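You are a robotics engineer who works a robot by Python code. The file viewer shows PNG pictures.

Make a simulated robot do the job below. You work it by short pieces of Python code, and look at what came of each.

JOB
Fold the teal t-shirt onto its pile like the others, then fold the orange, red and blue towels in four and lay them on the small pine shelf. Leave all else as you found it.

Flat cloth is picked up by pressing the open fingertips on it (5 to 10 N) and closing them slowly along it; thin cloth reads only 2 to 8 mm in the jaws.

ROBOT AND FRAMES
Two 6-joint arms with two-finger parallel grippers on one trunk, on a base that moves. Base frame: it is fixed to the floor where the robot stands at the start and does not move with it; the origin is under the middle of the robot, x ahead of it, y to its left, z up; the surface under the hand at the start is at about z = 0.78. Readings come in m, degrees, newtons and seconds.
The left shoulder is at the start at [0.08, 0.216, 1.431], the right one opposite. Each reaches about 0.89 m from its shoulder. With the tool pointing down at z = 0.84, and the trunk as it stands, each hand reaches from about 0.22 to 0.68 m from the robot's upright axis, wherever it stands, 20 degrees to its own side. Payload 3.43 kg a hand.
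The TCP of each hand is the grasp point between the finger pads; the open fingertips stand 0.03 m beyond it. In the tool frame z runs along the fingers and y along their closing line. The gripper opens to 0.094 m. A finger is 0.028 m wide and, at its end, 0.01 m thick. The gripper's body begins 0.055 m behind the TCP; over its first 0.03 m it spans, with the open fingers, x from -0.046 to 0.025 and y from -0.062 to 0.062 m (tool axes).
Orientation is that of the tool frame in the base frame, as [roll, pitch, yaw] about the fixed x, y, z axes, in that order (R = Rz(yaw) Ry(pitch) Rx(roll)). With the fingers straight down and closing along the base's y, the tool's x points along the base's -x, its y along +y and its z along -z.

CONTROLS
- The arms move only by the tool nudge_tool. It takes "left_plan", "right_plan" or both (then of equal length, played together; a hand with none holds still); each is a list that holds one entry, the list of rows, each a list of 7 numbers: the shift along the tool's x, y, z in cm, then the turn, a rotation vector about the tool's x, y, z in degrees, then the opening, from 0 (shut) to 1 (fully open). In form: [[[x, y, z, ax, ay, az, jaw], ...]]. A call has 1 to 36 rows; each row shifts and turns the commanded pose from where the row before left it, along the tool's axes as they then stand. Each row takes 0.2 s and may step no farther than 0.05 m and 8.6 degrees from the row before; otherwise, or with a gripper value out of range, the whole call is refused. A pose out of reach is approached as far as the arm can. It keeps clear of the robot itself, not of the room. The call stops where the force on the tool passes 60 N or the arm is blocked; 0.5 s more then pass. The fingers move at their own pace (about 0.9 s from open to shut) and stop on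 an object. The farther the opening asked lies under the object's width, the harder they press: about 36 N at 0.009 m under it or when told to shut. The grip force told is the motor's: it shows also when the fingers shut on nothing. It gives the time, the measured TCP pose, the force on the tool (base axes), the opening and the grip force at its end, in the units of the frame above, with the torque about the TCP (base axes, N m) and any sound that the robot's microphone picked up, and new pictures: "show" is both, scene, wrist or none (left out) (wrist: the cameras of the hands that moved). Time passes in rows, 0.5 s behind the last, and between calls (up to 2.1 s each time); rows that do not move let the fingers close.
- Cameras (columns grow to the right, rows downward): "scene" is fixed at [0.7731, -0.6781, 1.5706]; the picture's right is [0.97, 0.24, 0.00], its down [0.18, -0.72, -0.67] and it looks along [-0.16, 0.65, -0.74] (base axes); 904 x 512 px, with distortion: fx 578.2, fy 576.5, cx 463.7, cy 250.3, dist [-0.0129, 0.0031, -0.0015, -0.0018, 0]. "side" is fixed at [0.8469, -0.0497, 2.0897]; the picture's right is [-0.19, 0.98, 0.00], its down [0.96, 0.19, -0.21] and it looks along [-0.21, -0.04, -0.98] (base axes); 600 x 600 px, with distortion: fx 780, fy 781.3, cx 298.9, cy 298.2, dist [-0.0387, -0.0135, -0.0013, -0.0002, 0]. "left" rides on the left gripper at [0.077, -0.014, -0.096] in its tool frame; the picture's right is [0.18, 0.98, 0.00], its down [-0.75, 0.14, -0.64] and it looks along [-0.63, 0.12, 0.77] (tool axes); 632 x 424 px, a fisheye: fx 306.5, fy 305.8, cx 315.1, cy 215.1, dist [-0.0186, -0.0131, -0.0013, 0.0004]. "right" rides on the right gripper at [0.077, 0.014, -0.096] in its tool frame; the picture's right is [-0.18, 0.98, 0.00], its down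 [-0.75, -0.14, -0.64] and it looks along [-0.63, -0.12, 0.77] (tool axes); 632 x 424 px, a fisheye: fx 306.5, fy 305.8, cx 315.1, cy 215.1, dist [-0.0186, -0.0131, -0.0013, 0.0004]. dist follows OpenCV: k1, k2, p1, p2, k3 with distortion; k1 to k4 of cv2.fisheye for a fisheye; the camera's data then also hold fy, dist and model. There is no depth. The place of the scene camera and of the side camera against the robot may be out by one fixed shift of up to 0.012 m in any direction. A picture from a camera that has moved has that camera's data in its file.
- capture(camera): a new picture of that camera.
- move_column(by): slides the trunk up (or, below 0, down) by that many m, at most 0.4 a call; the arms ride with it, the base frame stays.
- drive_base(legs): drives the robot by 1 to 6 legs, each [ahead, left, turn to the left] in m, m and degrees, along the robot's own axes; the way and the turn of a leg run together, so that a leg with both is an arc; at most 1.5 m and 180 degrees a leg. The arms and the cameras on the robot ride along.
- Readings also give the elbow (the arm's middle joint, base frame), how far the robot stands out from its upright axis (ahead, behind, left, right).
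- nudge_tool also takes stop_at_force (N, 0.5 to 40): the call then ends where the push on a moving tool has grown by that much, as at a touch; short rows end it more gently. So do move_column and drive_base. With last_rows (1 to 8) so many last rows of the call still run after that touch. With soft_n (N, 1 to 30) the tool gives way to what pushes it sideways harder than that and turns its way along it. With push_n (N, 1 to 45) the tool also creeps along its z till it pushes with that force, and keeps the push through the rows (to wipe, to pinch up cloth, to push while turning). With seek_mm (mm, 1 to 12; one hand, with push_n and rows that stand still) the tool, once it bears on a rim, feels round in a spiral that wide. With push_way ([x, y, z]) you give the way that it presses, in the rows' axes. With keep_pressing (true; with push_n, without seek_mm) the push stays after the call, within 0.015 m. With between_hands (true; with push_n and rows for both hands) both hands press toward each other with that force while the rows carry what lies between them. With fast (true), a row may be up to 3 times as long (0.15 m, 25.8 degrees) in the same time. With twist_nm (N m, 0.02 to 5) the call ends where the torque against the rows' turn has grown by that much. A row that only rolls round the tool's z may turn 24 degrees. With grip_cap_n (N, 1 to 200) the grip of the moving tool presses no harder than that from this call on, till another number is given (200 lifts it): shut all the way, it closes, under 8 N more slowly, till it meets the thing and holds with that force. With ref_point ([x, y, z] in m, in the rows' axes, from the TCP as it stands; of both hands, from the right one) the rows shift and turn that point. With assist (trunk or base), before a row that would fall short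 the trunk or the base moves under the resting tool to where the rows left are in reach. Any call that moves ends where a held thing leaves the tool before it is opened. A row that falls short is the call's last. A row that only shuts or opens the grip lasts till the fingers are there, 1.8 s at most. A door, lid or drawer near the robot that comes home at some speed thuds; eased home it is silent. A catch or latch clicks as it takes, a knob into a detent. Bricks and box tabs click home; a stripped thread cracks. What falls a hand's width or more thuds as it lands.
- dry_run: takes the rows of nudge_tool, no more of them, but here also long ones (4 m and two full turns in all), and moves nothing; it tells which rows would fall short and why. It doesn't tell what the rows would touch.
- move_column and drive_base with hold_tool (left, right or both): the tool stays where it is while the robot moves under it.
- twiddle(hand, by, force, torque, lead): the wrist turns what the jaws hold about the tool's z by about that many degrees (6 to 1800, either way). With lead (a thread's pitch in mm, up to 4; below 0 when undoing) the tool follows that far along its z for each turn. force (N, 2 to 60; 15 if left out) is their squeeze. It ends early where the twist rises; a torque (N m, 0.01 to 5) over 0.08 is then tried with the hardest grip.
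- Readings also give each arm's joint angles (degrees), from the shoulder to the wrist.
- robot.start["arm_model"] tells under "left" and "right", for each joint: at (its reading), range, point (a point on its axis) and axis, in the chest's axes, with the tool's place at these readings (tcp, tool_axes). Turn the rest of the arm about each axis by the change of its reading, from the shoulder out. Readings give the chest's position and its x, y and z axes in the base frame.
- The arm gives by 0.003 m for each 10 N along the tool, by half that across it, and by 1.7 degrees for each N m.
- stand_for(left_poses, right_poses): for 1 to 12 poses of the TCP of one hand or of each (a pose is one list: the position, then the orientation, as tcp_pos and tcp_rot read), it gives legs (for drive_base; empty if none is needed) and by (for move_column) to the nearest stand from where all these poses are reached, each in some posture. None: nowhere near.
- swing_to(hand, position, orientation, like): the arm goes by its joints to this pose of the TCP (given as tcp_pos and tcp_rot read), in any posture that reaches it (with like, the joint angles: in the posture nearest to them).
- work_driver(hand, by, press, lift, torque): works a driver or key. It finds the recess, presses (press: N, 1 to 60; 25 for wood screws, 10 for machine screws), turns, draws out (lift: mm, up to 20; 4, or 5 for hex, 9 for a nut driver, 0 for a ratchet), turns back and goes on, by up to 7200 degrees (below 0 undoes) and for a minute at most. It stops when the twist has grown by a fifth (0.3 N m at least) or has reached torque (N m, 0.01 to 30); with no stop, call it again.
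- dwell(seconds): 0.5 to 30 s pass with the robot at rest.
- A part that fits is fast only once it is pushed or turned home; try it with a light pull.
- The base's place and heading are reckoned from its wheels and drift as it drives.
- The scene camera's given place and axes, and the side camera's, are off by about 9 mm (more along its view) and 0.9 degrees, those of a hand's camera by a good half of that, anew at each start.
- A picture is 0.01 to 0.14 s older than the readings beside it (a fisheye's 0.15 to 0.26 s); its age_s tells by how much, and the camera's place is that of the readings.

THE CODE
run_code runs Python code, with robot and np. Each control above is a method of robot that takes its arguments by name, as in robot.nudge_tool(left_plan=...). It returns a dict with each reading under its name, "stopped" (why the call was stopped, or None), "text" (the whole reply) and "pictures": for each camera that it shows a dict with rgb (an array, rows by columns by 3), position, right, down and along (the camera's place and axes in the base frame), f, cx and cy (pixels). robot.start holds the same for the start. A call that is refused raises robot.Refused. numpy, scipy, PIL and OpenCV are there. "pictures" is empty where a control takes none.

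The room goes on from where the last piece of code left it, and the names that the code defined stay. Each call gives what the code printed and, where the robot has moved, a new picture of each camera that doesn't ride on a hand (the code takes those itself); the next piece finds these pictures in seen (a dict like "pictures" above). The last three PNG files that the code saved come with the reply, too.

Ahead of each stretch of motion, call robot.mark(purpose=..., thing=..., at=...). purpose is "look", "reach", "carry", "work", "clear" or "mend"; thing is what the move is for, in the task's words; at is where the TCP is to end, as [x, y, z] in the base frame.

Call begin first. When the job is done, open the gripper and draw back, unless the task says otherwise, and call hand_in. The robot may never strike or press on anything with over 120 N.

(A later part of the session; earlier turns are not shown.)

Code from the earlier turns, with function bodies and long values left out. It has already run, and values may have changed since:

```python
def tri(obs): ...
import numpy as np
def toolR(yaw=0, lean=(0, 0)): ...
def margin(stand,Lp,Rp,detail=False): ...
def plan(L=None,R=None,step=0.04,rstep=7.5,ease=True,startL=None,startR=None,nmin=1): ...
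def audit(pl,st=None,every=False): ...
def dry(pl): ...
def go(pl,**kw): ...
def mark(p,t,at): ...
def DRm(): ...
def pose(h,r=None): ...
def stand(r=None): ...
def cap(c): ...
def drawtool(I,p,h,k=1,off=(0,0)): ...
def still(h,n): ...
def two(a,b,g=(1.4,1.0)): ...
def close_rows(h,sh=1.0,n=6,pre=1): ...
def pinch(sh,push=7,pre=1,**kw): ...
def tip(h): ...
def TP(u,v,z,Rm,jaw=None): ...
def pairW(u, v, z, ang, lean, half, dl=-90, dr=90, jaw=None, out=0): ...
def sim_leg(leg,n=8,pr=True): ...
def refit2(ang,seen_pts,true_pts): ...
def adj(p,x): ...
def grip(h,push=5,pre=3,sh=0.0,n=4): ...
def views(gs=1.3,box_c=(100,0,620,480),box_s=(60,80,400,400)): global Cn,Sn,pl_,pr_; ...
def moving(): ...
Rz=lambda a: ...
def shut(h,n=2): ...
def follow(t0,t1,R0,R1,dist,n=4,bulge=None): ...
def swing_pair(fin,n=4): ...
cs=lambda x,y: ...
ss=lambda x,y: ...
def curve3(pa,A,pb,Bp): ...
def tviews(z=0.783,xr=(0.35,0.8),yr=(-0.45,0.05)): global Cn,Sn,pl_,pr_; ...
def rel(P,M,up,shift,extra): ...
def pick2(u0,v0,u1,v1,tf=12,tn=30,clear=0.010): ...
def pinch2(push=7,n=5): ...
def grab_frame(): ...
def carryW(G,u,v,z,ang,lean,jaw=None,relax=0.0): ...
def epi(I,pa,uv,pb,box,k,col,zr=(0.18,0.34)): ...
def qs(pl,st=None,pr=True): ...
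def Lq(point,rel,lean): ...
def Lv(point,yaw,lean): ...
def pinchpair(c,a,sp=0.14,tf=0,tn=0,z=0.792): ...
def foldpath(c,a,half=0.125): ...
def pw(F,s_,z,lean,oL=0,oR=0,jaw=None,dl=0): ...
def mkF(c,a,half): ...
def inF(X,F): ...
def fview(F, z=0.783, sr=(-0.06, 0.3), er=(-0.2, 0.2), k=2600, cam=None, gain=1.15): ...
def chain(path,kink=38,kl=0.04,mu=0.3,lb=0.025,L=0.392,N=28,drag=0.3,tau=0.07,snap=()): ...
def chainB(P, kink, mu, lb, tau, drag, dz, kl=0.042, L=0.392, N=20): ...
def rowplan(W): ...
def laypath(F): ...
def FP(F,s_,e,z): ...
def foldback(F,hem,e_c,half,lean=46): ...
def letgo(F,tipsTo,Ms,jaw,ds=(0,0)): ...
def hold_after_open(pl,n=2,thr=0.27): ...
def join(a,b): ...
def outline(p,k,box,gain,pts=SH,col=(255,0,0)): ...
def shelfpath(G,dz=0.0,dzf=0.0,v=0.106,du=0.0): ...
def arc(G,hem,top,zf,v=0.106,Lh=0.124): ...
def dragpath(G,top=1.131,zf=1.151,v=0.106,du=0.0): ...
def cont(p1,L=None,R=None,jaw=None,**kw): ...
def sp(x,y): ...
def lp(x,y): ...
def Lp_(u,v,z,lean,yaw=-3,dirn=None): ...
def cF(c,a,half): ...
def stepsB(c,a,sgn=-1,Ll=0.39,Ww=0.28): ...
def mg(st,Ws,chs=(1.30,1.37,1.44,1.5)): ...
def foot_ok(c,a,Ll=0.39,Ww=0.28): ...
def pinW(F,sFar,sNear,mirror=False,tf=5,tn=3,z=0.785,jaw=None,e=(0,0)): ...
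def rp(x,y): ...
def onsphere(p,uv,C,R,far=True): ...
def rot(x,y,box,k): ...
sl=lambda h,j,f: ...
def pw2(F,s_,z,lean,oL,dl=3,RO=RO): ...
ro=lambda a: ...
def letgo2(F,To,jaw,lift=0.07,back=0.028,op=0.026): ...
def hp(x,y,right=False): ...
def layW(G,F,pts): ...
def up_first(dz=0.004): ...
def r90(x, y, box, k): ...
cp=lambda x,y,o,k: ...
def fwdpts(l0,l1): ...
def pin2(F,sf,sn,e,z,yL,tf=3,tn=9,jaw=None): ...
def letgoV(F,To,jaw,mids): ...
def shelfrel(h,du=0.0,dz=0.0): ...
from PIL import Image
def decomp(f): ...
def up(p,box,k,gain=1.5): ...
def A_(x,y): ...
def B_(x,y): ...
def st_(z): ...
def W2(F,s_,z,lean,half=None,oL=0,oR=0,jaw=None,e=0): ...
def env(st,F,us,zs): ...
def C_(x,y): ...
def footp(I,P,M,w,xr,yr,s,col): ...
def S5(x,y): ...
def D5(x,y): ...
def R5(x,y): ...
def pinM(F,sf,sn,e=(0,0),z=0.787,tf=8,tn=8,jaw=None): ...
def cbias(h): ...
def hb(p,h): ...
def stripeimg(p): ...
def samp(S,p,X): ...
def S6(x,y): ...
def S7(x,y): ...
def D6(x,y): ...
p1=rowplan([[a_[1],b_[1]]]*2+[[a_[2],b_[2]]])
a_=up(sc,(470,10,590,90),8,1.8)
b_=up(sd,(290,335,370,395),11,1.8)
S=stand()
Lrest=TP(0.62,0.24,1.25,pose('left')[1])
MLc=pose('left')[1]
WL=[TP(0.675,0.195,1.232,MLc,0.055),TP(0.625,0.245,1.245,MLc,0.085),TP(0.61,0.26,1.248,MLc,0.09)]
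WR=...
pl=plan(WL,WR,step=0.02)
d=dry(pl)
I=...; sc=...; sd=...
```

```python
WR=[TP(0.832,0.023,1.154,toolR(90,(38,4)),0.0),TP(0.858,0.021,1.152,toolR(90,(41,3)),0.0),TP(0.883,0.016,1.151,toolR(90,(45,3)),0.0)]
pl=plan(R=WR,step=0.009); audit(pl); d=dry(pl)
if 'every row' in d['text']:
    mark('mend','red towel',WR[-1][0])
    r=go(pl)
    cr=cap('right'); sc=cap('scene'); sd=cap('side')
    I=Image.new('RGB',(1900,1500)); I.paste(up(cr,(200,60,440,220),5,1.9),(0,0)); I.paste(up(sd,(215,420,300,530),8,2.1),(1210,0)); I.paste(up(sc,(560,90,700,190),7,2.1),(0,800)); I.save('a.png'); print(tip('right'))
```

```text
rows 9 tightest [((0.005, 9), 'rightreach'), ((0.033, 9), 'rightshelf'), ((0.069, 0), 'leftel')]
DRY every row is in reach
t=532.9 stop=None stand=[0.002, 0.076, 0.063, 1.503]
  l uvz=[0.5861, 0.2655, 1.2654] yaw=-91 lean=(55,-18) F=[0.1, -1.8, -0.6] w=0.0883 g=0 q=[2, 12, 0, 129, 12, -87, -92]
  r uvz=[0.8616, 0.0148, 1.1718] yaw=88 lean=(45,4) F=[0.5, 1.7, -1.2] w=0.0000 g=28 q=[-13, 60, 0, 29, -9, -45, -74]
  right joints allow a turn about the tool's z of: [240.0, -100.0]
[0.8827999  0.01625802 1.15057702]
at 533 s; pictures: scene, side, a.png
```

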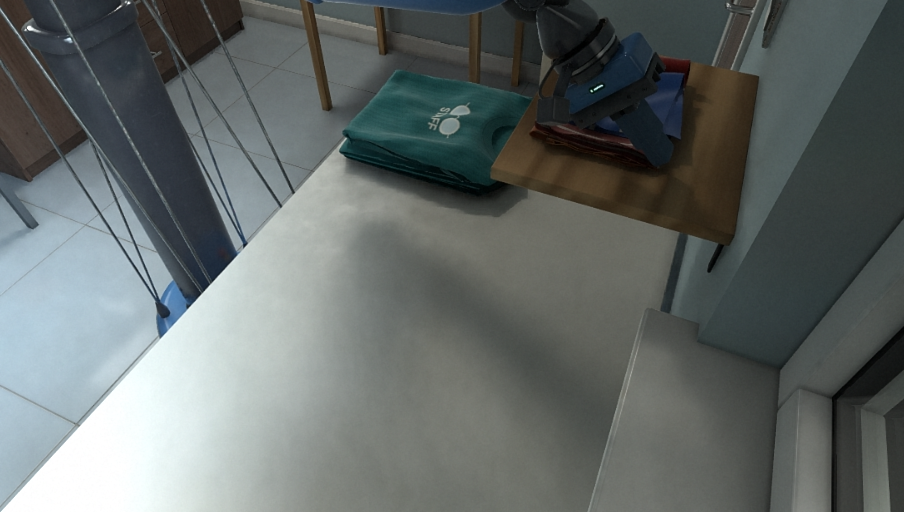

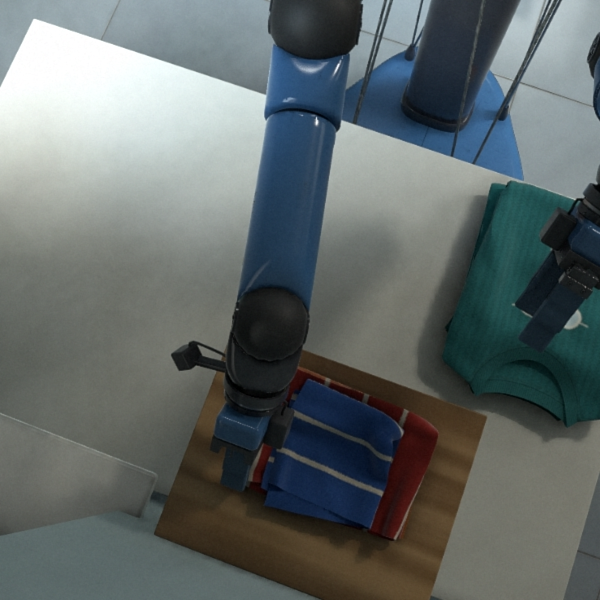

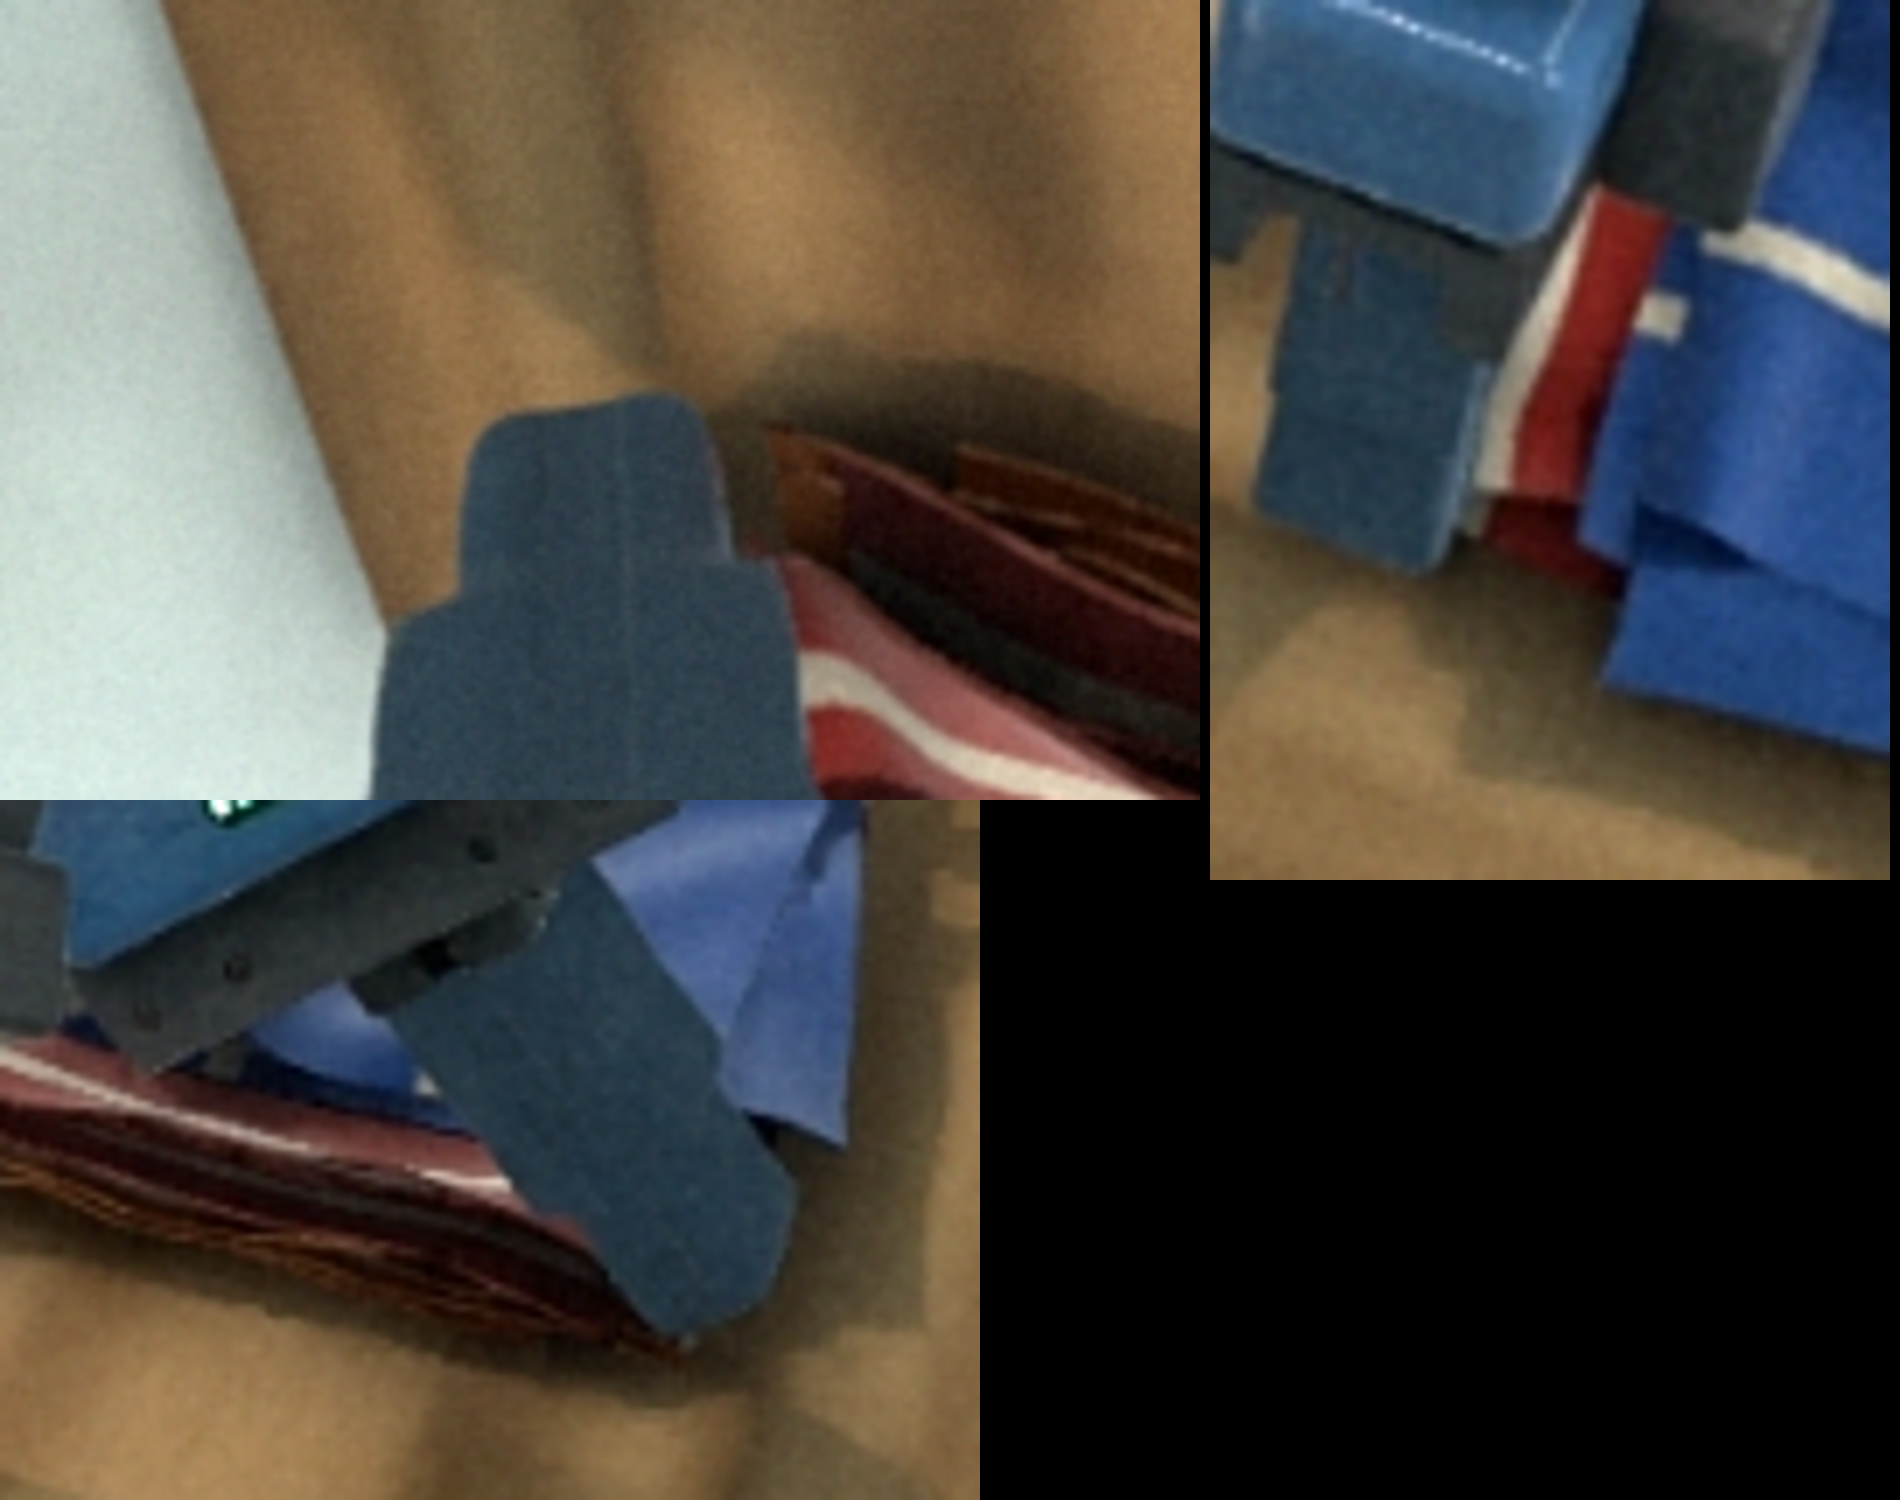

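```python
WR=[TP(0.884,0.011,1.168,toolR(90,(46,3)),0.0),TP(0.874,0.0,1.20,toolR(90,(47,4)),0.005),TP(0.78,-0.04,1.235,toolR(90,(51,6)),0.06),TP(0.62,-0.10,1.248,toolR(90,(55,8)),0.09)]
pl=plan(R=WR,step=0.028); audit(pl); d=dry(pl)
if 'every row' in d['text']:
    mark('clear','red towel',WR[-1][0])
    r=go(pl)
    cl=cap('left'); cr=cap('right'); sc=cap('scene'); sd=cap('side')
    I=Image.new('RGB',(1264,1696)); I.paste(up(cl,(0,0,632,424),2,1.5),(0,0)); I.paste(up(cr,(0,0,632,424),2,1.5),(0,848)); I.save('c.png')
    up(sc,(500,10,720,190),7,1.8).save('a.png'); up(sd,(225,345,455,555),6,1.9).save('b.png'); print(tip('left'),tip('right'))
```

```text
rows 14 tightest [((0.005, 0), 'rightreach'), ((0.033, 0), 'rightshelf'), ((0.069, 0), 'leftel'), ((0.071, 14), 'rightcol'), ((0.072, 3), 'leftcol')]
DRY every row is in reach
t=536.2 stop=None stand=[0.002, 0.076, 0.063, 1.503]
  l uvz=[0.5861, 0.2655, 1.2654] yaw=-91 lean=(55,-18) F=[-1.3, -2.6, -0.7] w=0.0883 g=0 q=[2, 12, 0, 129, 12, -87, -92]
  r uvz=[0.5952, -0.1025, 1.2648] yaw=83 lean=(55,11) F=[2.1, 2.5, -1.5] w=0.0889 g=0 q=[-2, 13, 0, 128, 5, -85, -85]
  right joints allow a turn about the tool's z of: [250.0, -80.0]
[0.61021227 0.25995992 1.24848891] [ 0.61979071 -0.09906662  1.24788452]
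at 536 s; pictures: scene, side, c.png, a.png, b.png
```

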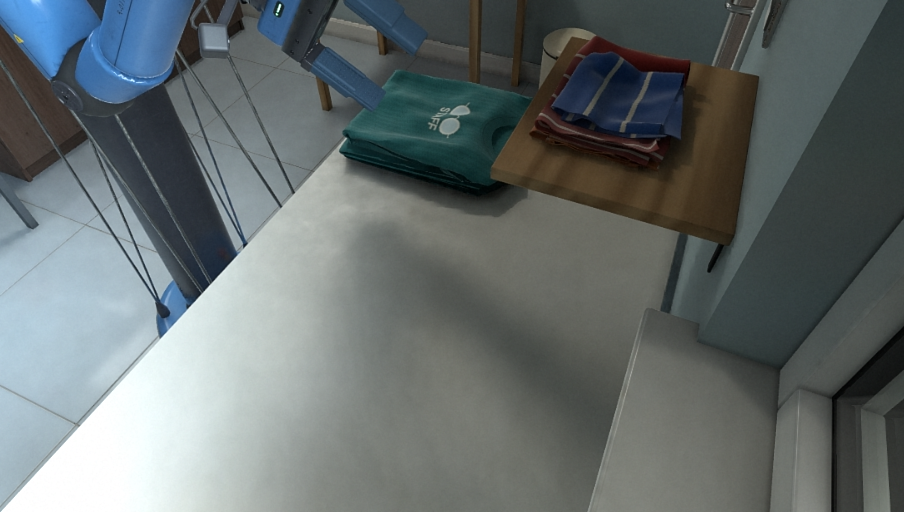

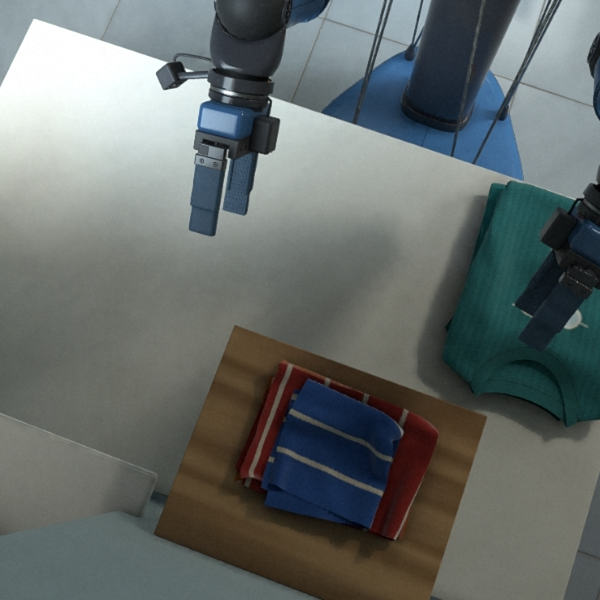

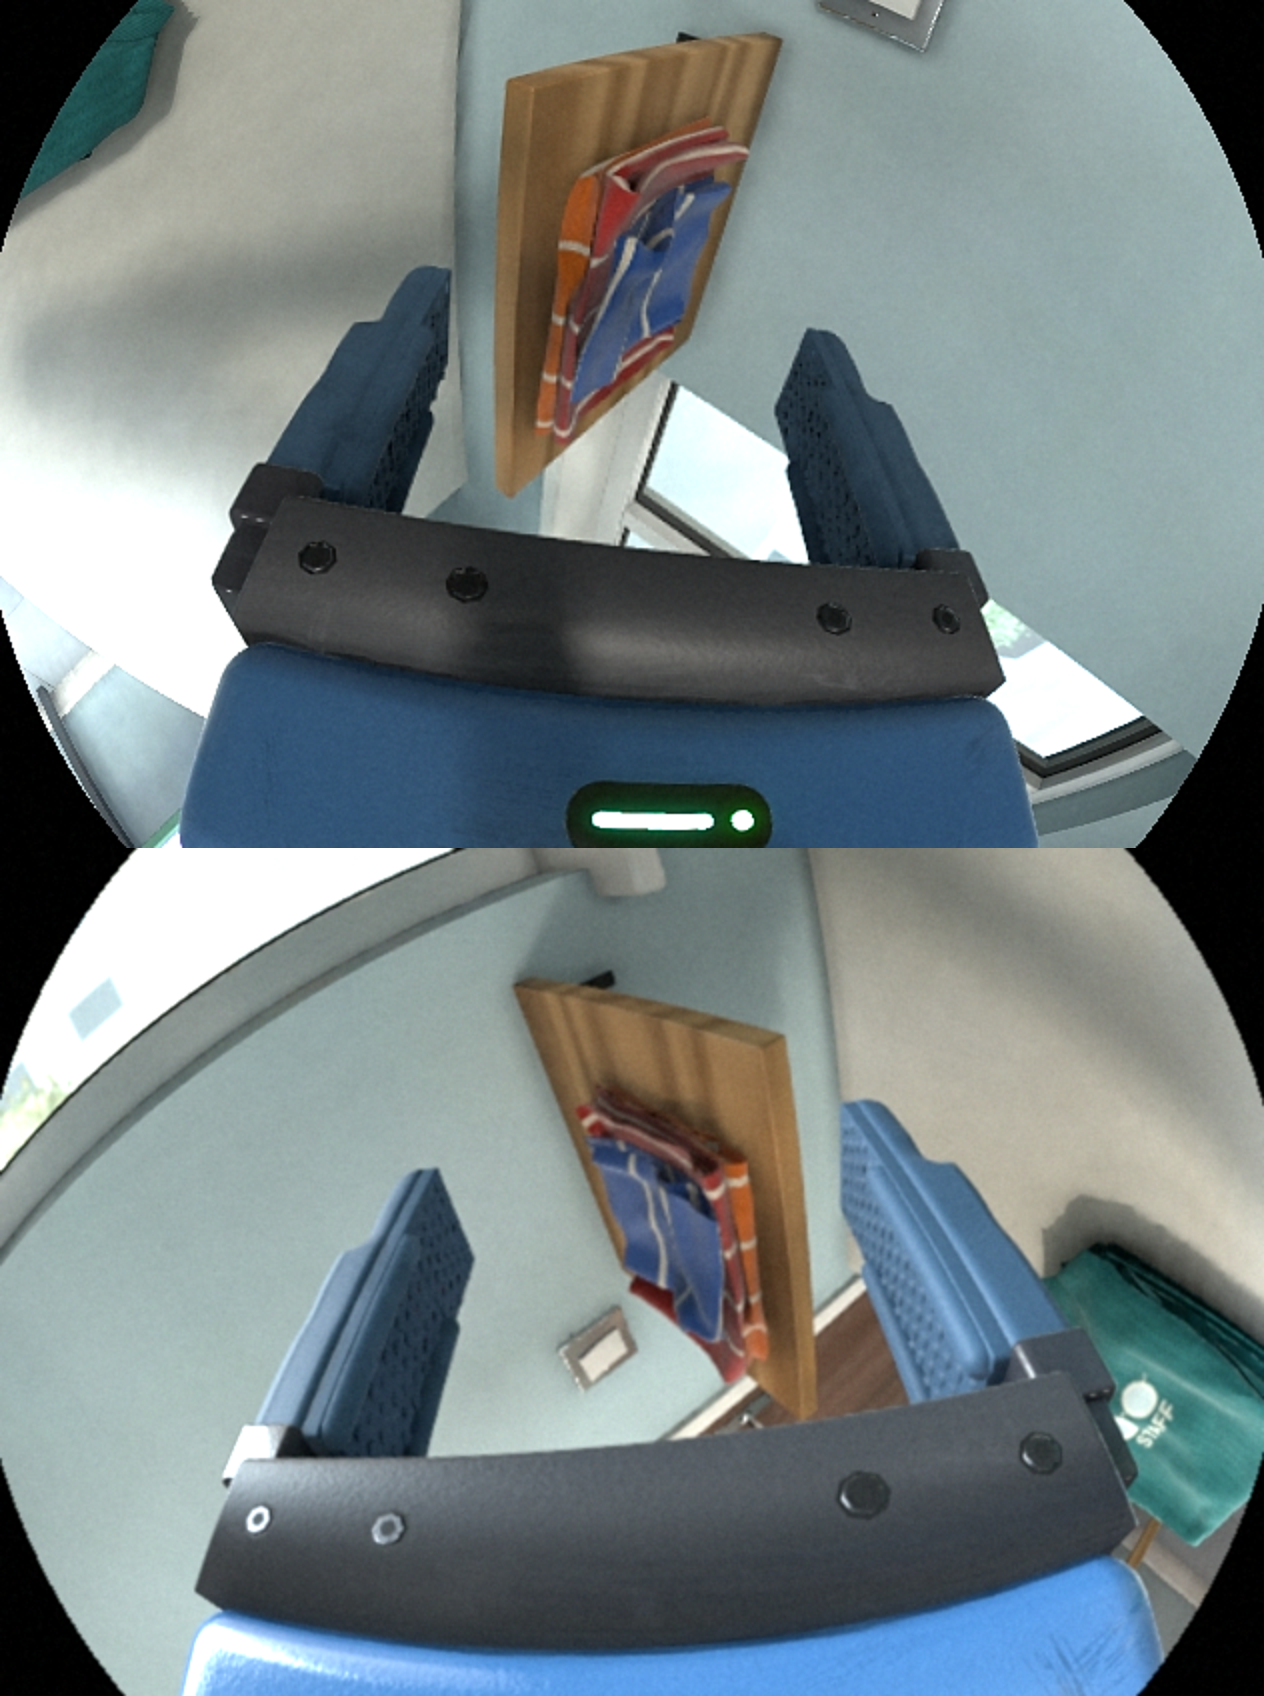

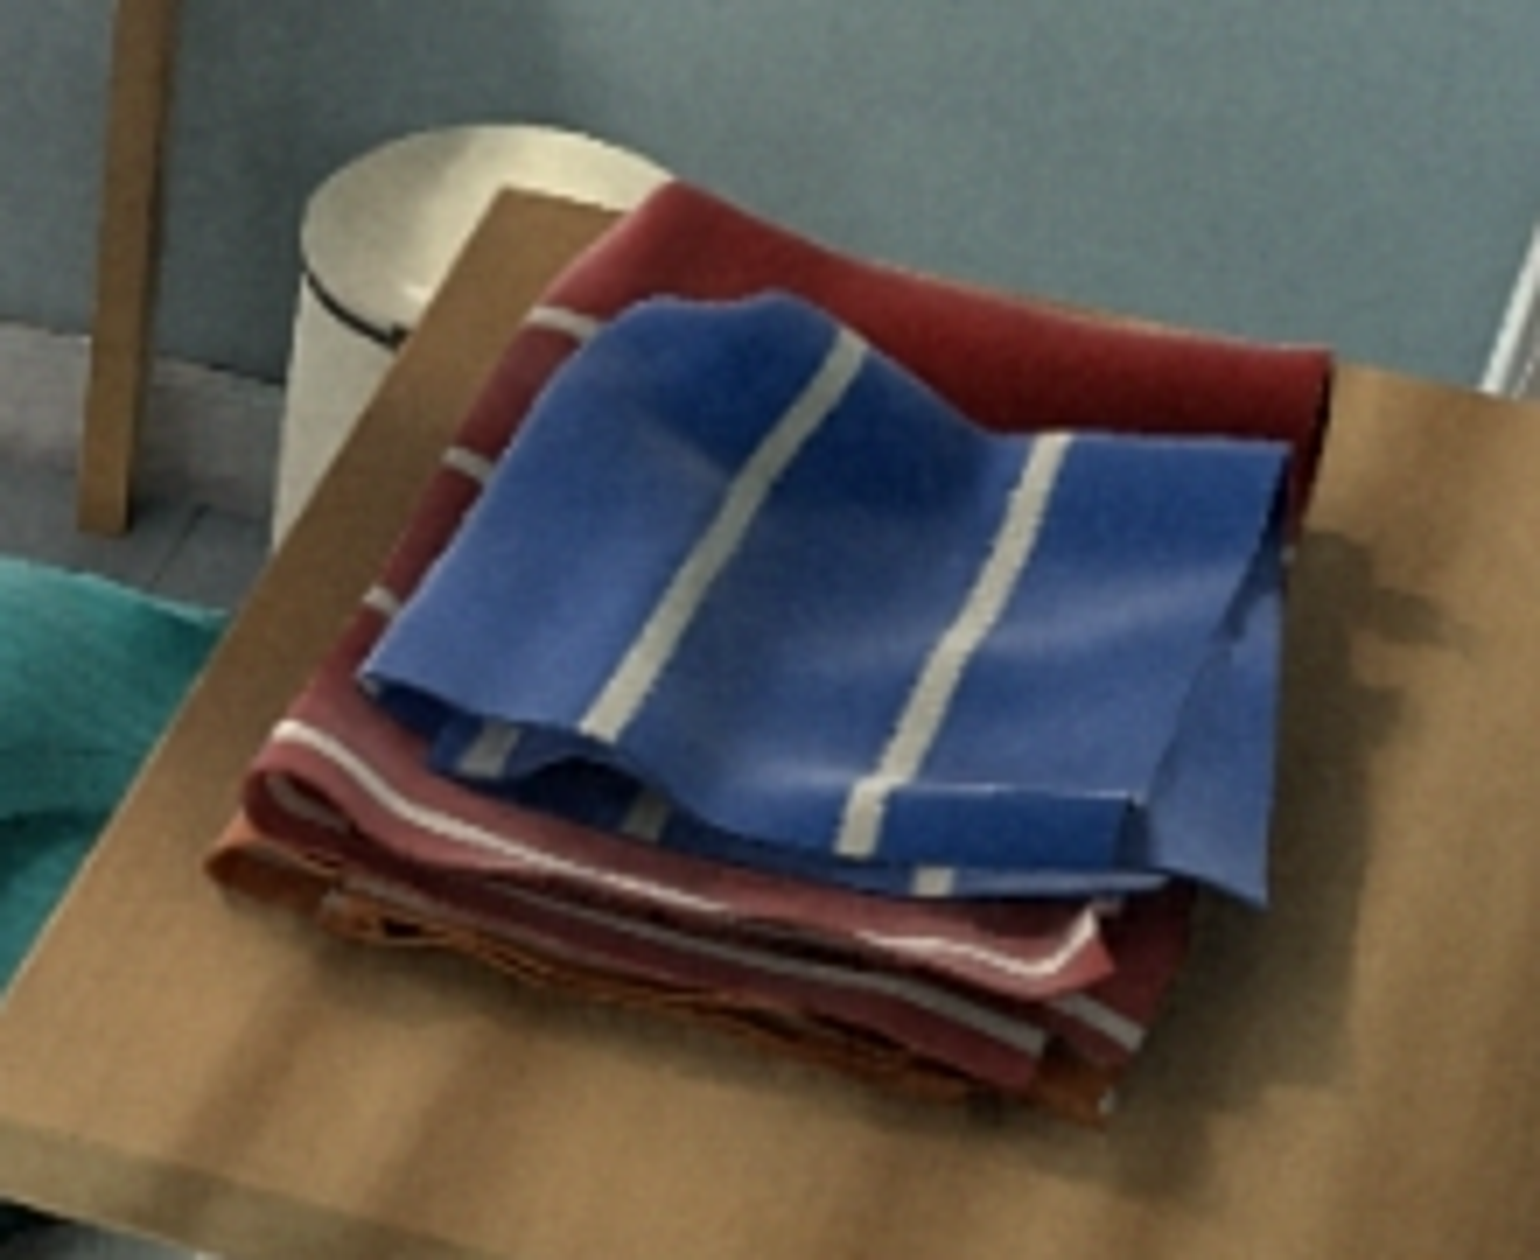

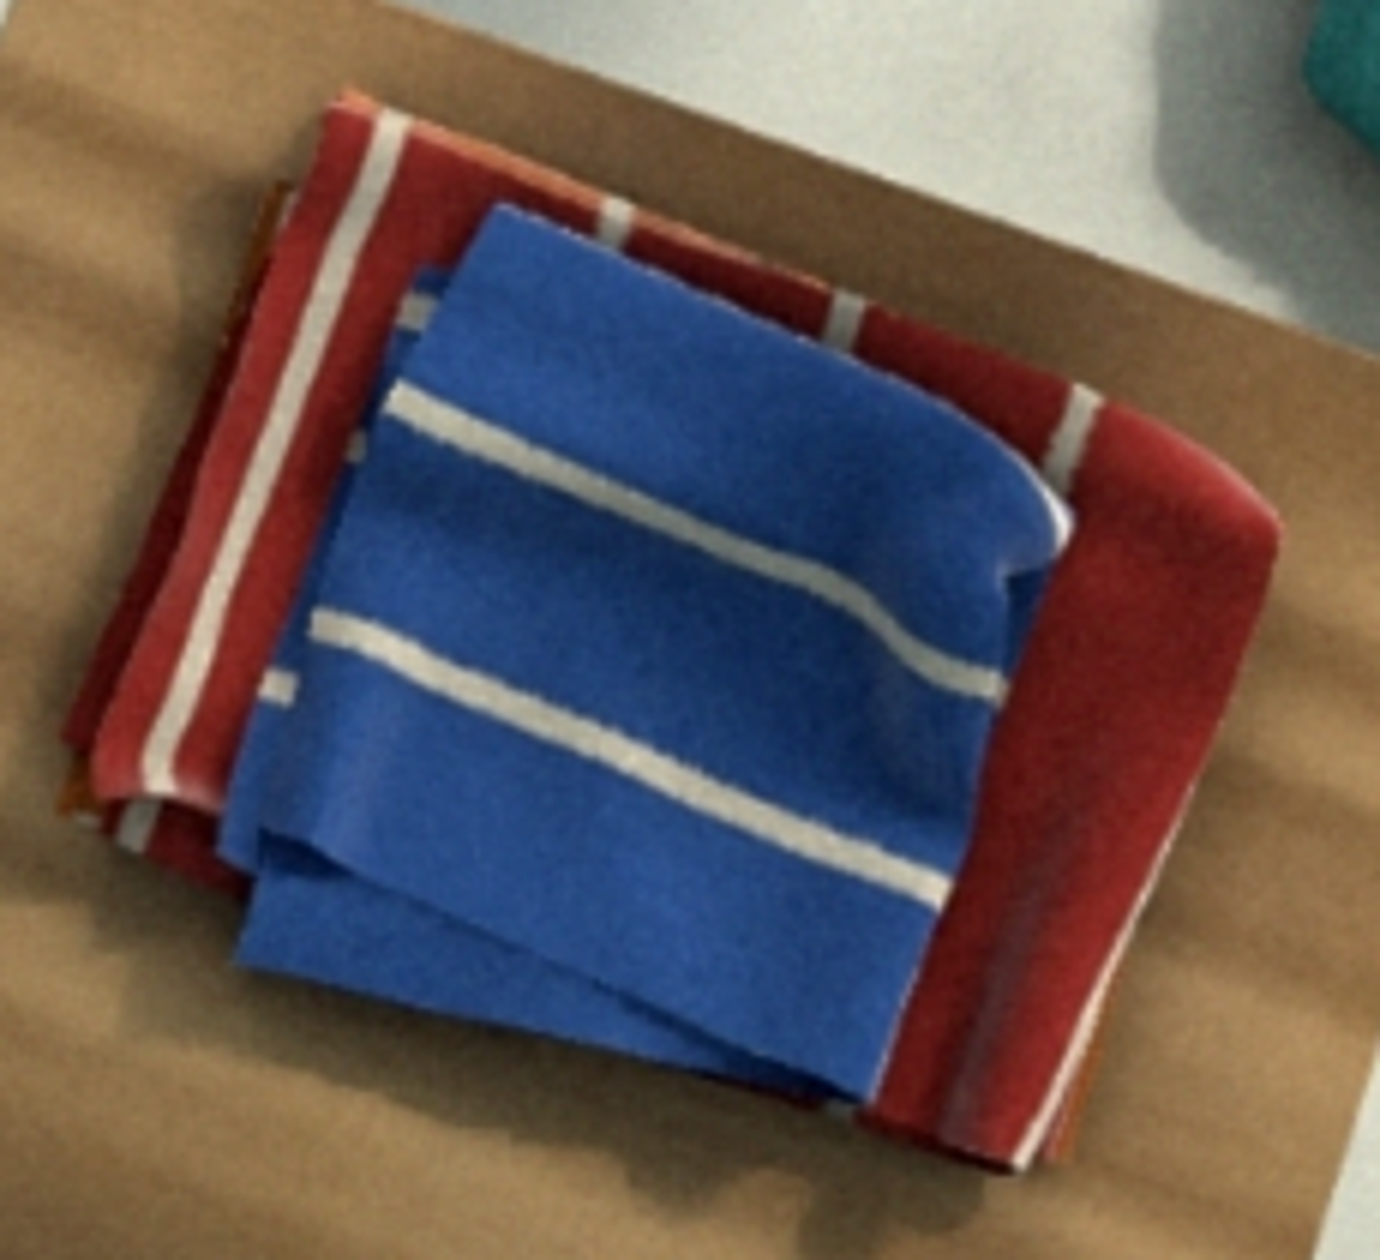

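```python
sp=robot.start['pictures']
sc=cap('scene'); sd=cap('side')
I=Image.new('RGB',(1504,1200))
I.paste(Image.fromarray(sp['scene']['rgb']),(0,0)); I.paste(Image.fromarray(sc['rgb']),(0,600))
if 'side' in sp: I.paste(Image.fromarray(sp['side']['rgb']),(904,0))
I.paste(Image.fromarray(sd['rgb']),(904,600)); I.save('a.png')
up(sc,(325,55,545,210),7,1.6).save('b.png')
for nm,a_,b_ in (('red top corner',(1113,968),(103,795)),('red layer2',(1030,1088),(65,742)),('red layer3',(1128,1055),(110,835)),('blue top',(1112,862),(258,825)),('blue 2nd',(1165,880),(222,855)),('blue 3rd',(1266,908),(237,965))):
    X_,e_=tri([(sc,S7(*a_)),(sd,D6(*b_))]); print(nm,X_.round(3),np.round(e_,4))
```

```text
red top corner [0.875 0.021 1.158] [0.0004 0.0005]
red layer2 [0.869 0.009 1.14 ] [0.0006 0.0006]
red layer3 [0.882 0.024 1.14 ] [0.0009 0.0009]
blue top [0.87  0.051 1.157] [0.0006 0.0006]
blue 2nd [0.878 0.047 1.159] [0.0001 0.0001]
blue 3rd [0.896 0.057 1.151] [0.001 0.001]
at 536 s; pictures: a.png, b.png
```

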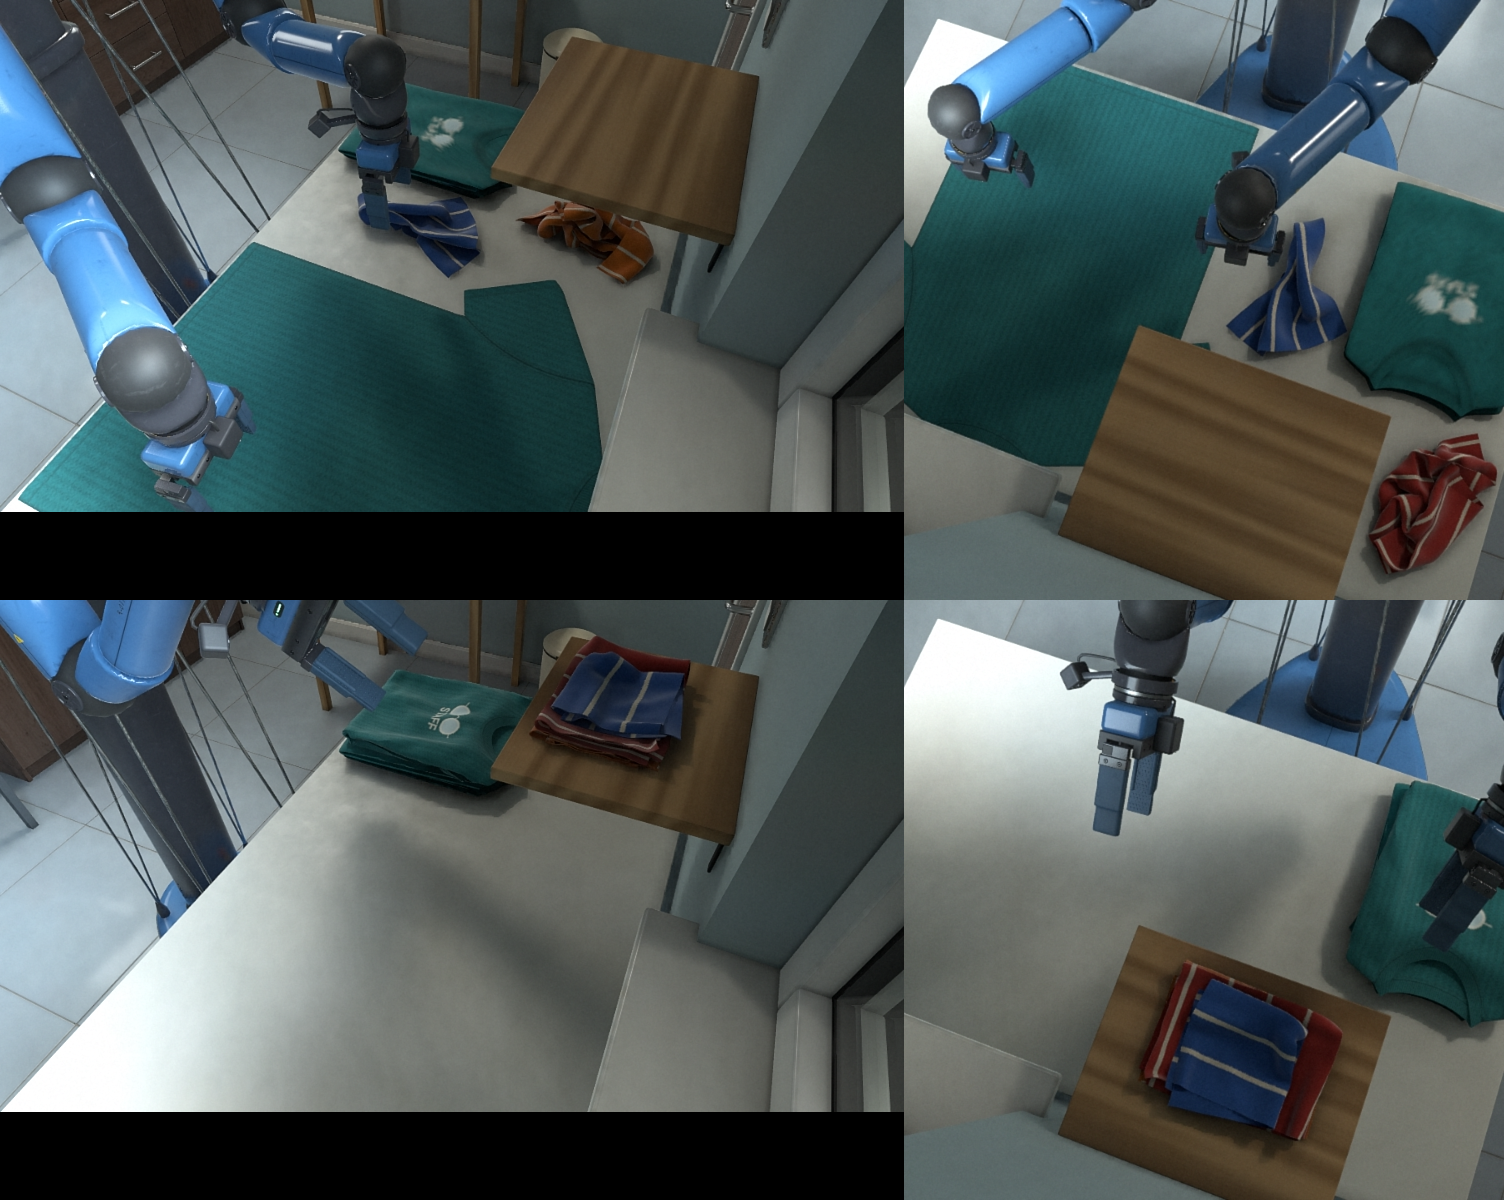

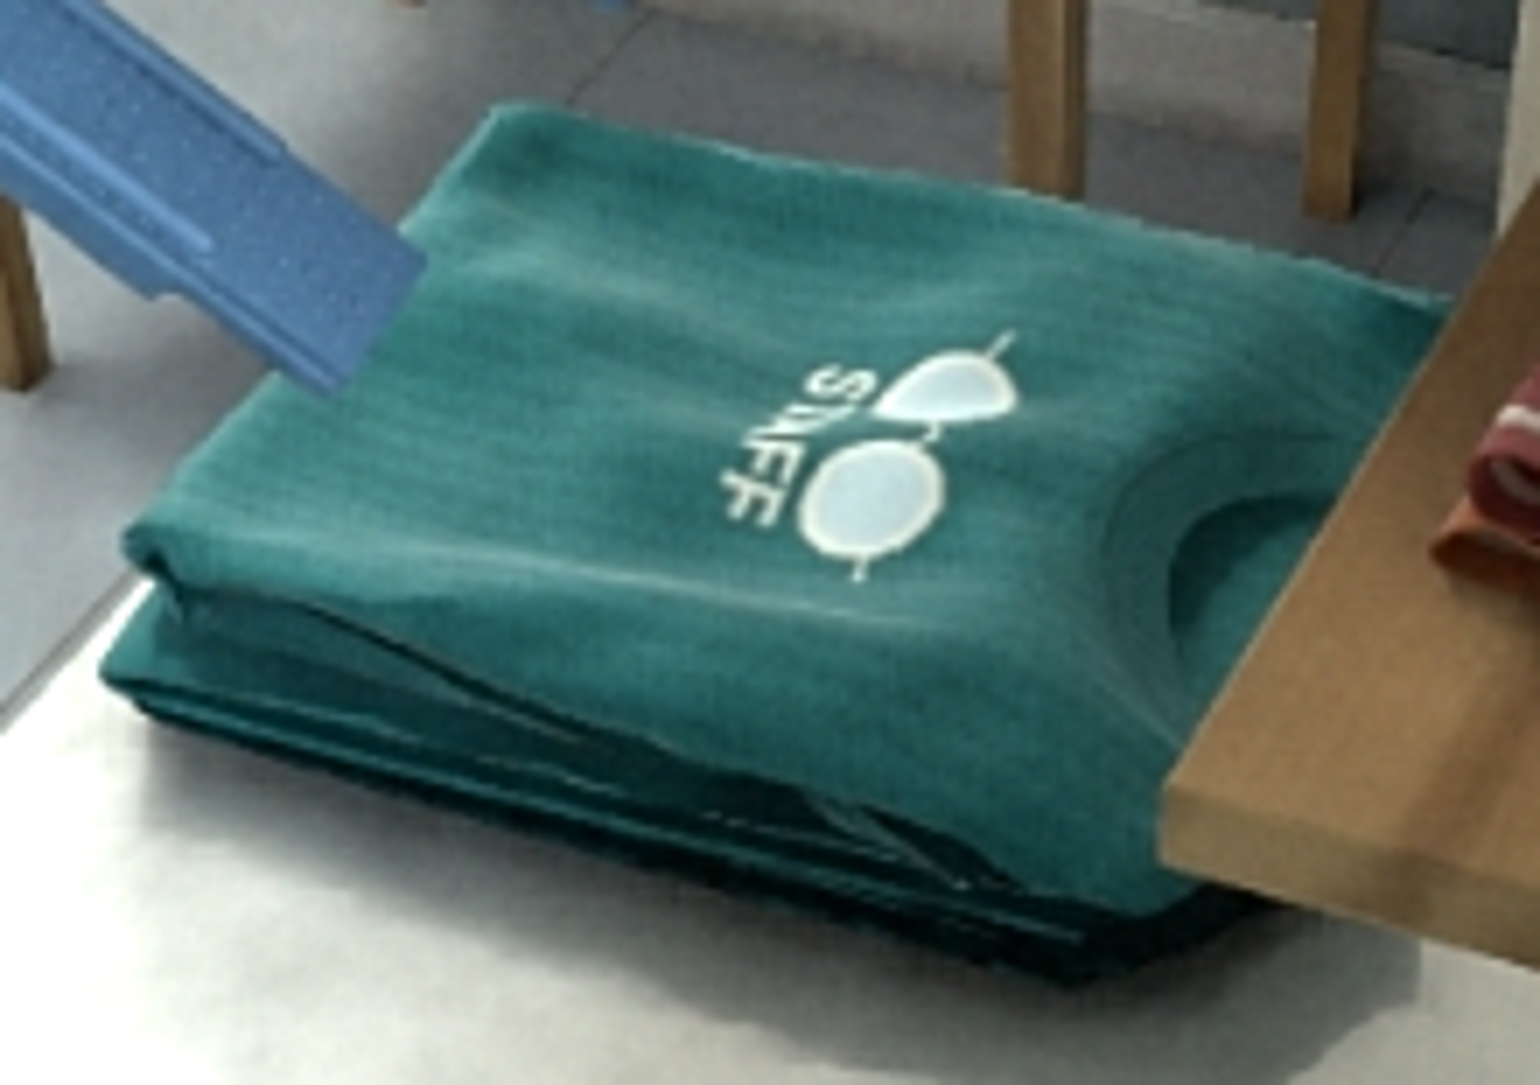

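Request:
hand_in()

```text
Handed in.
```

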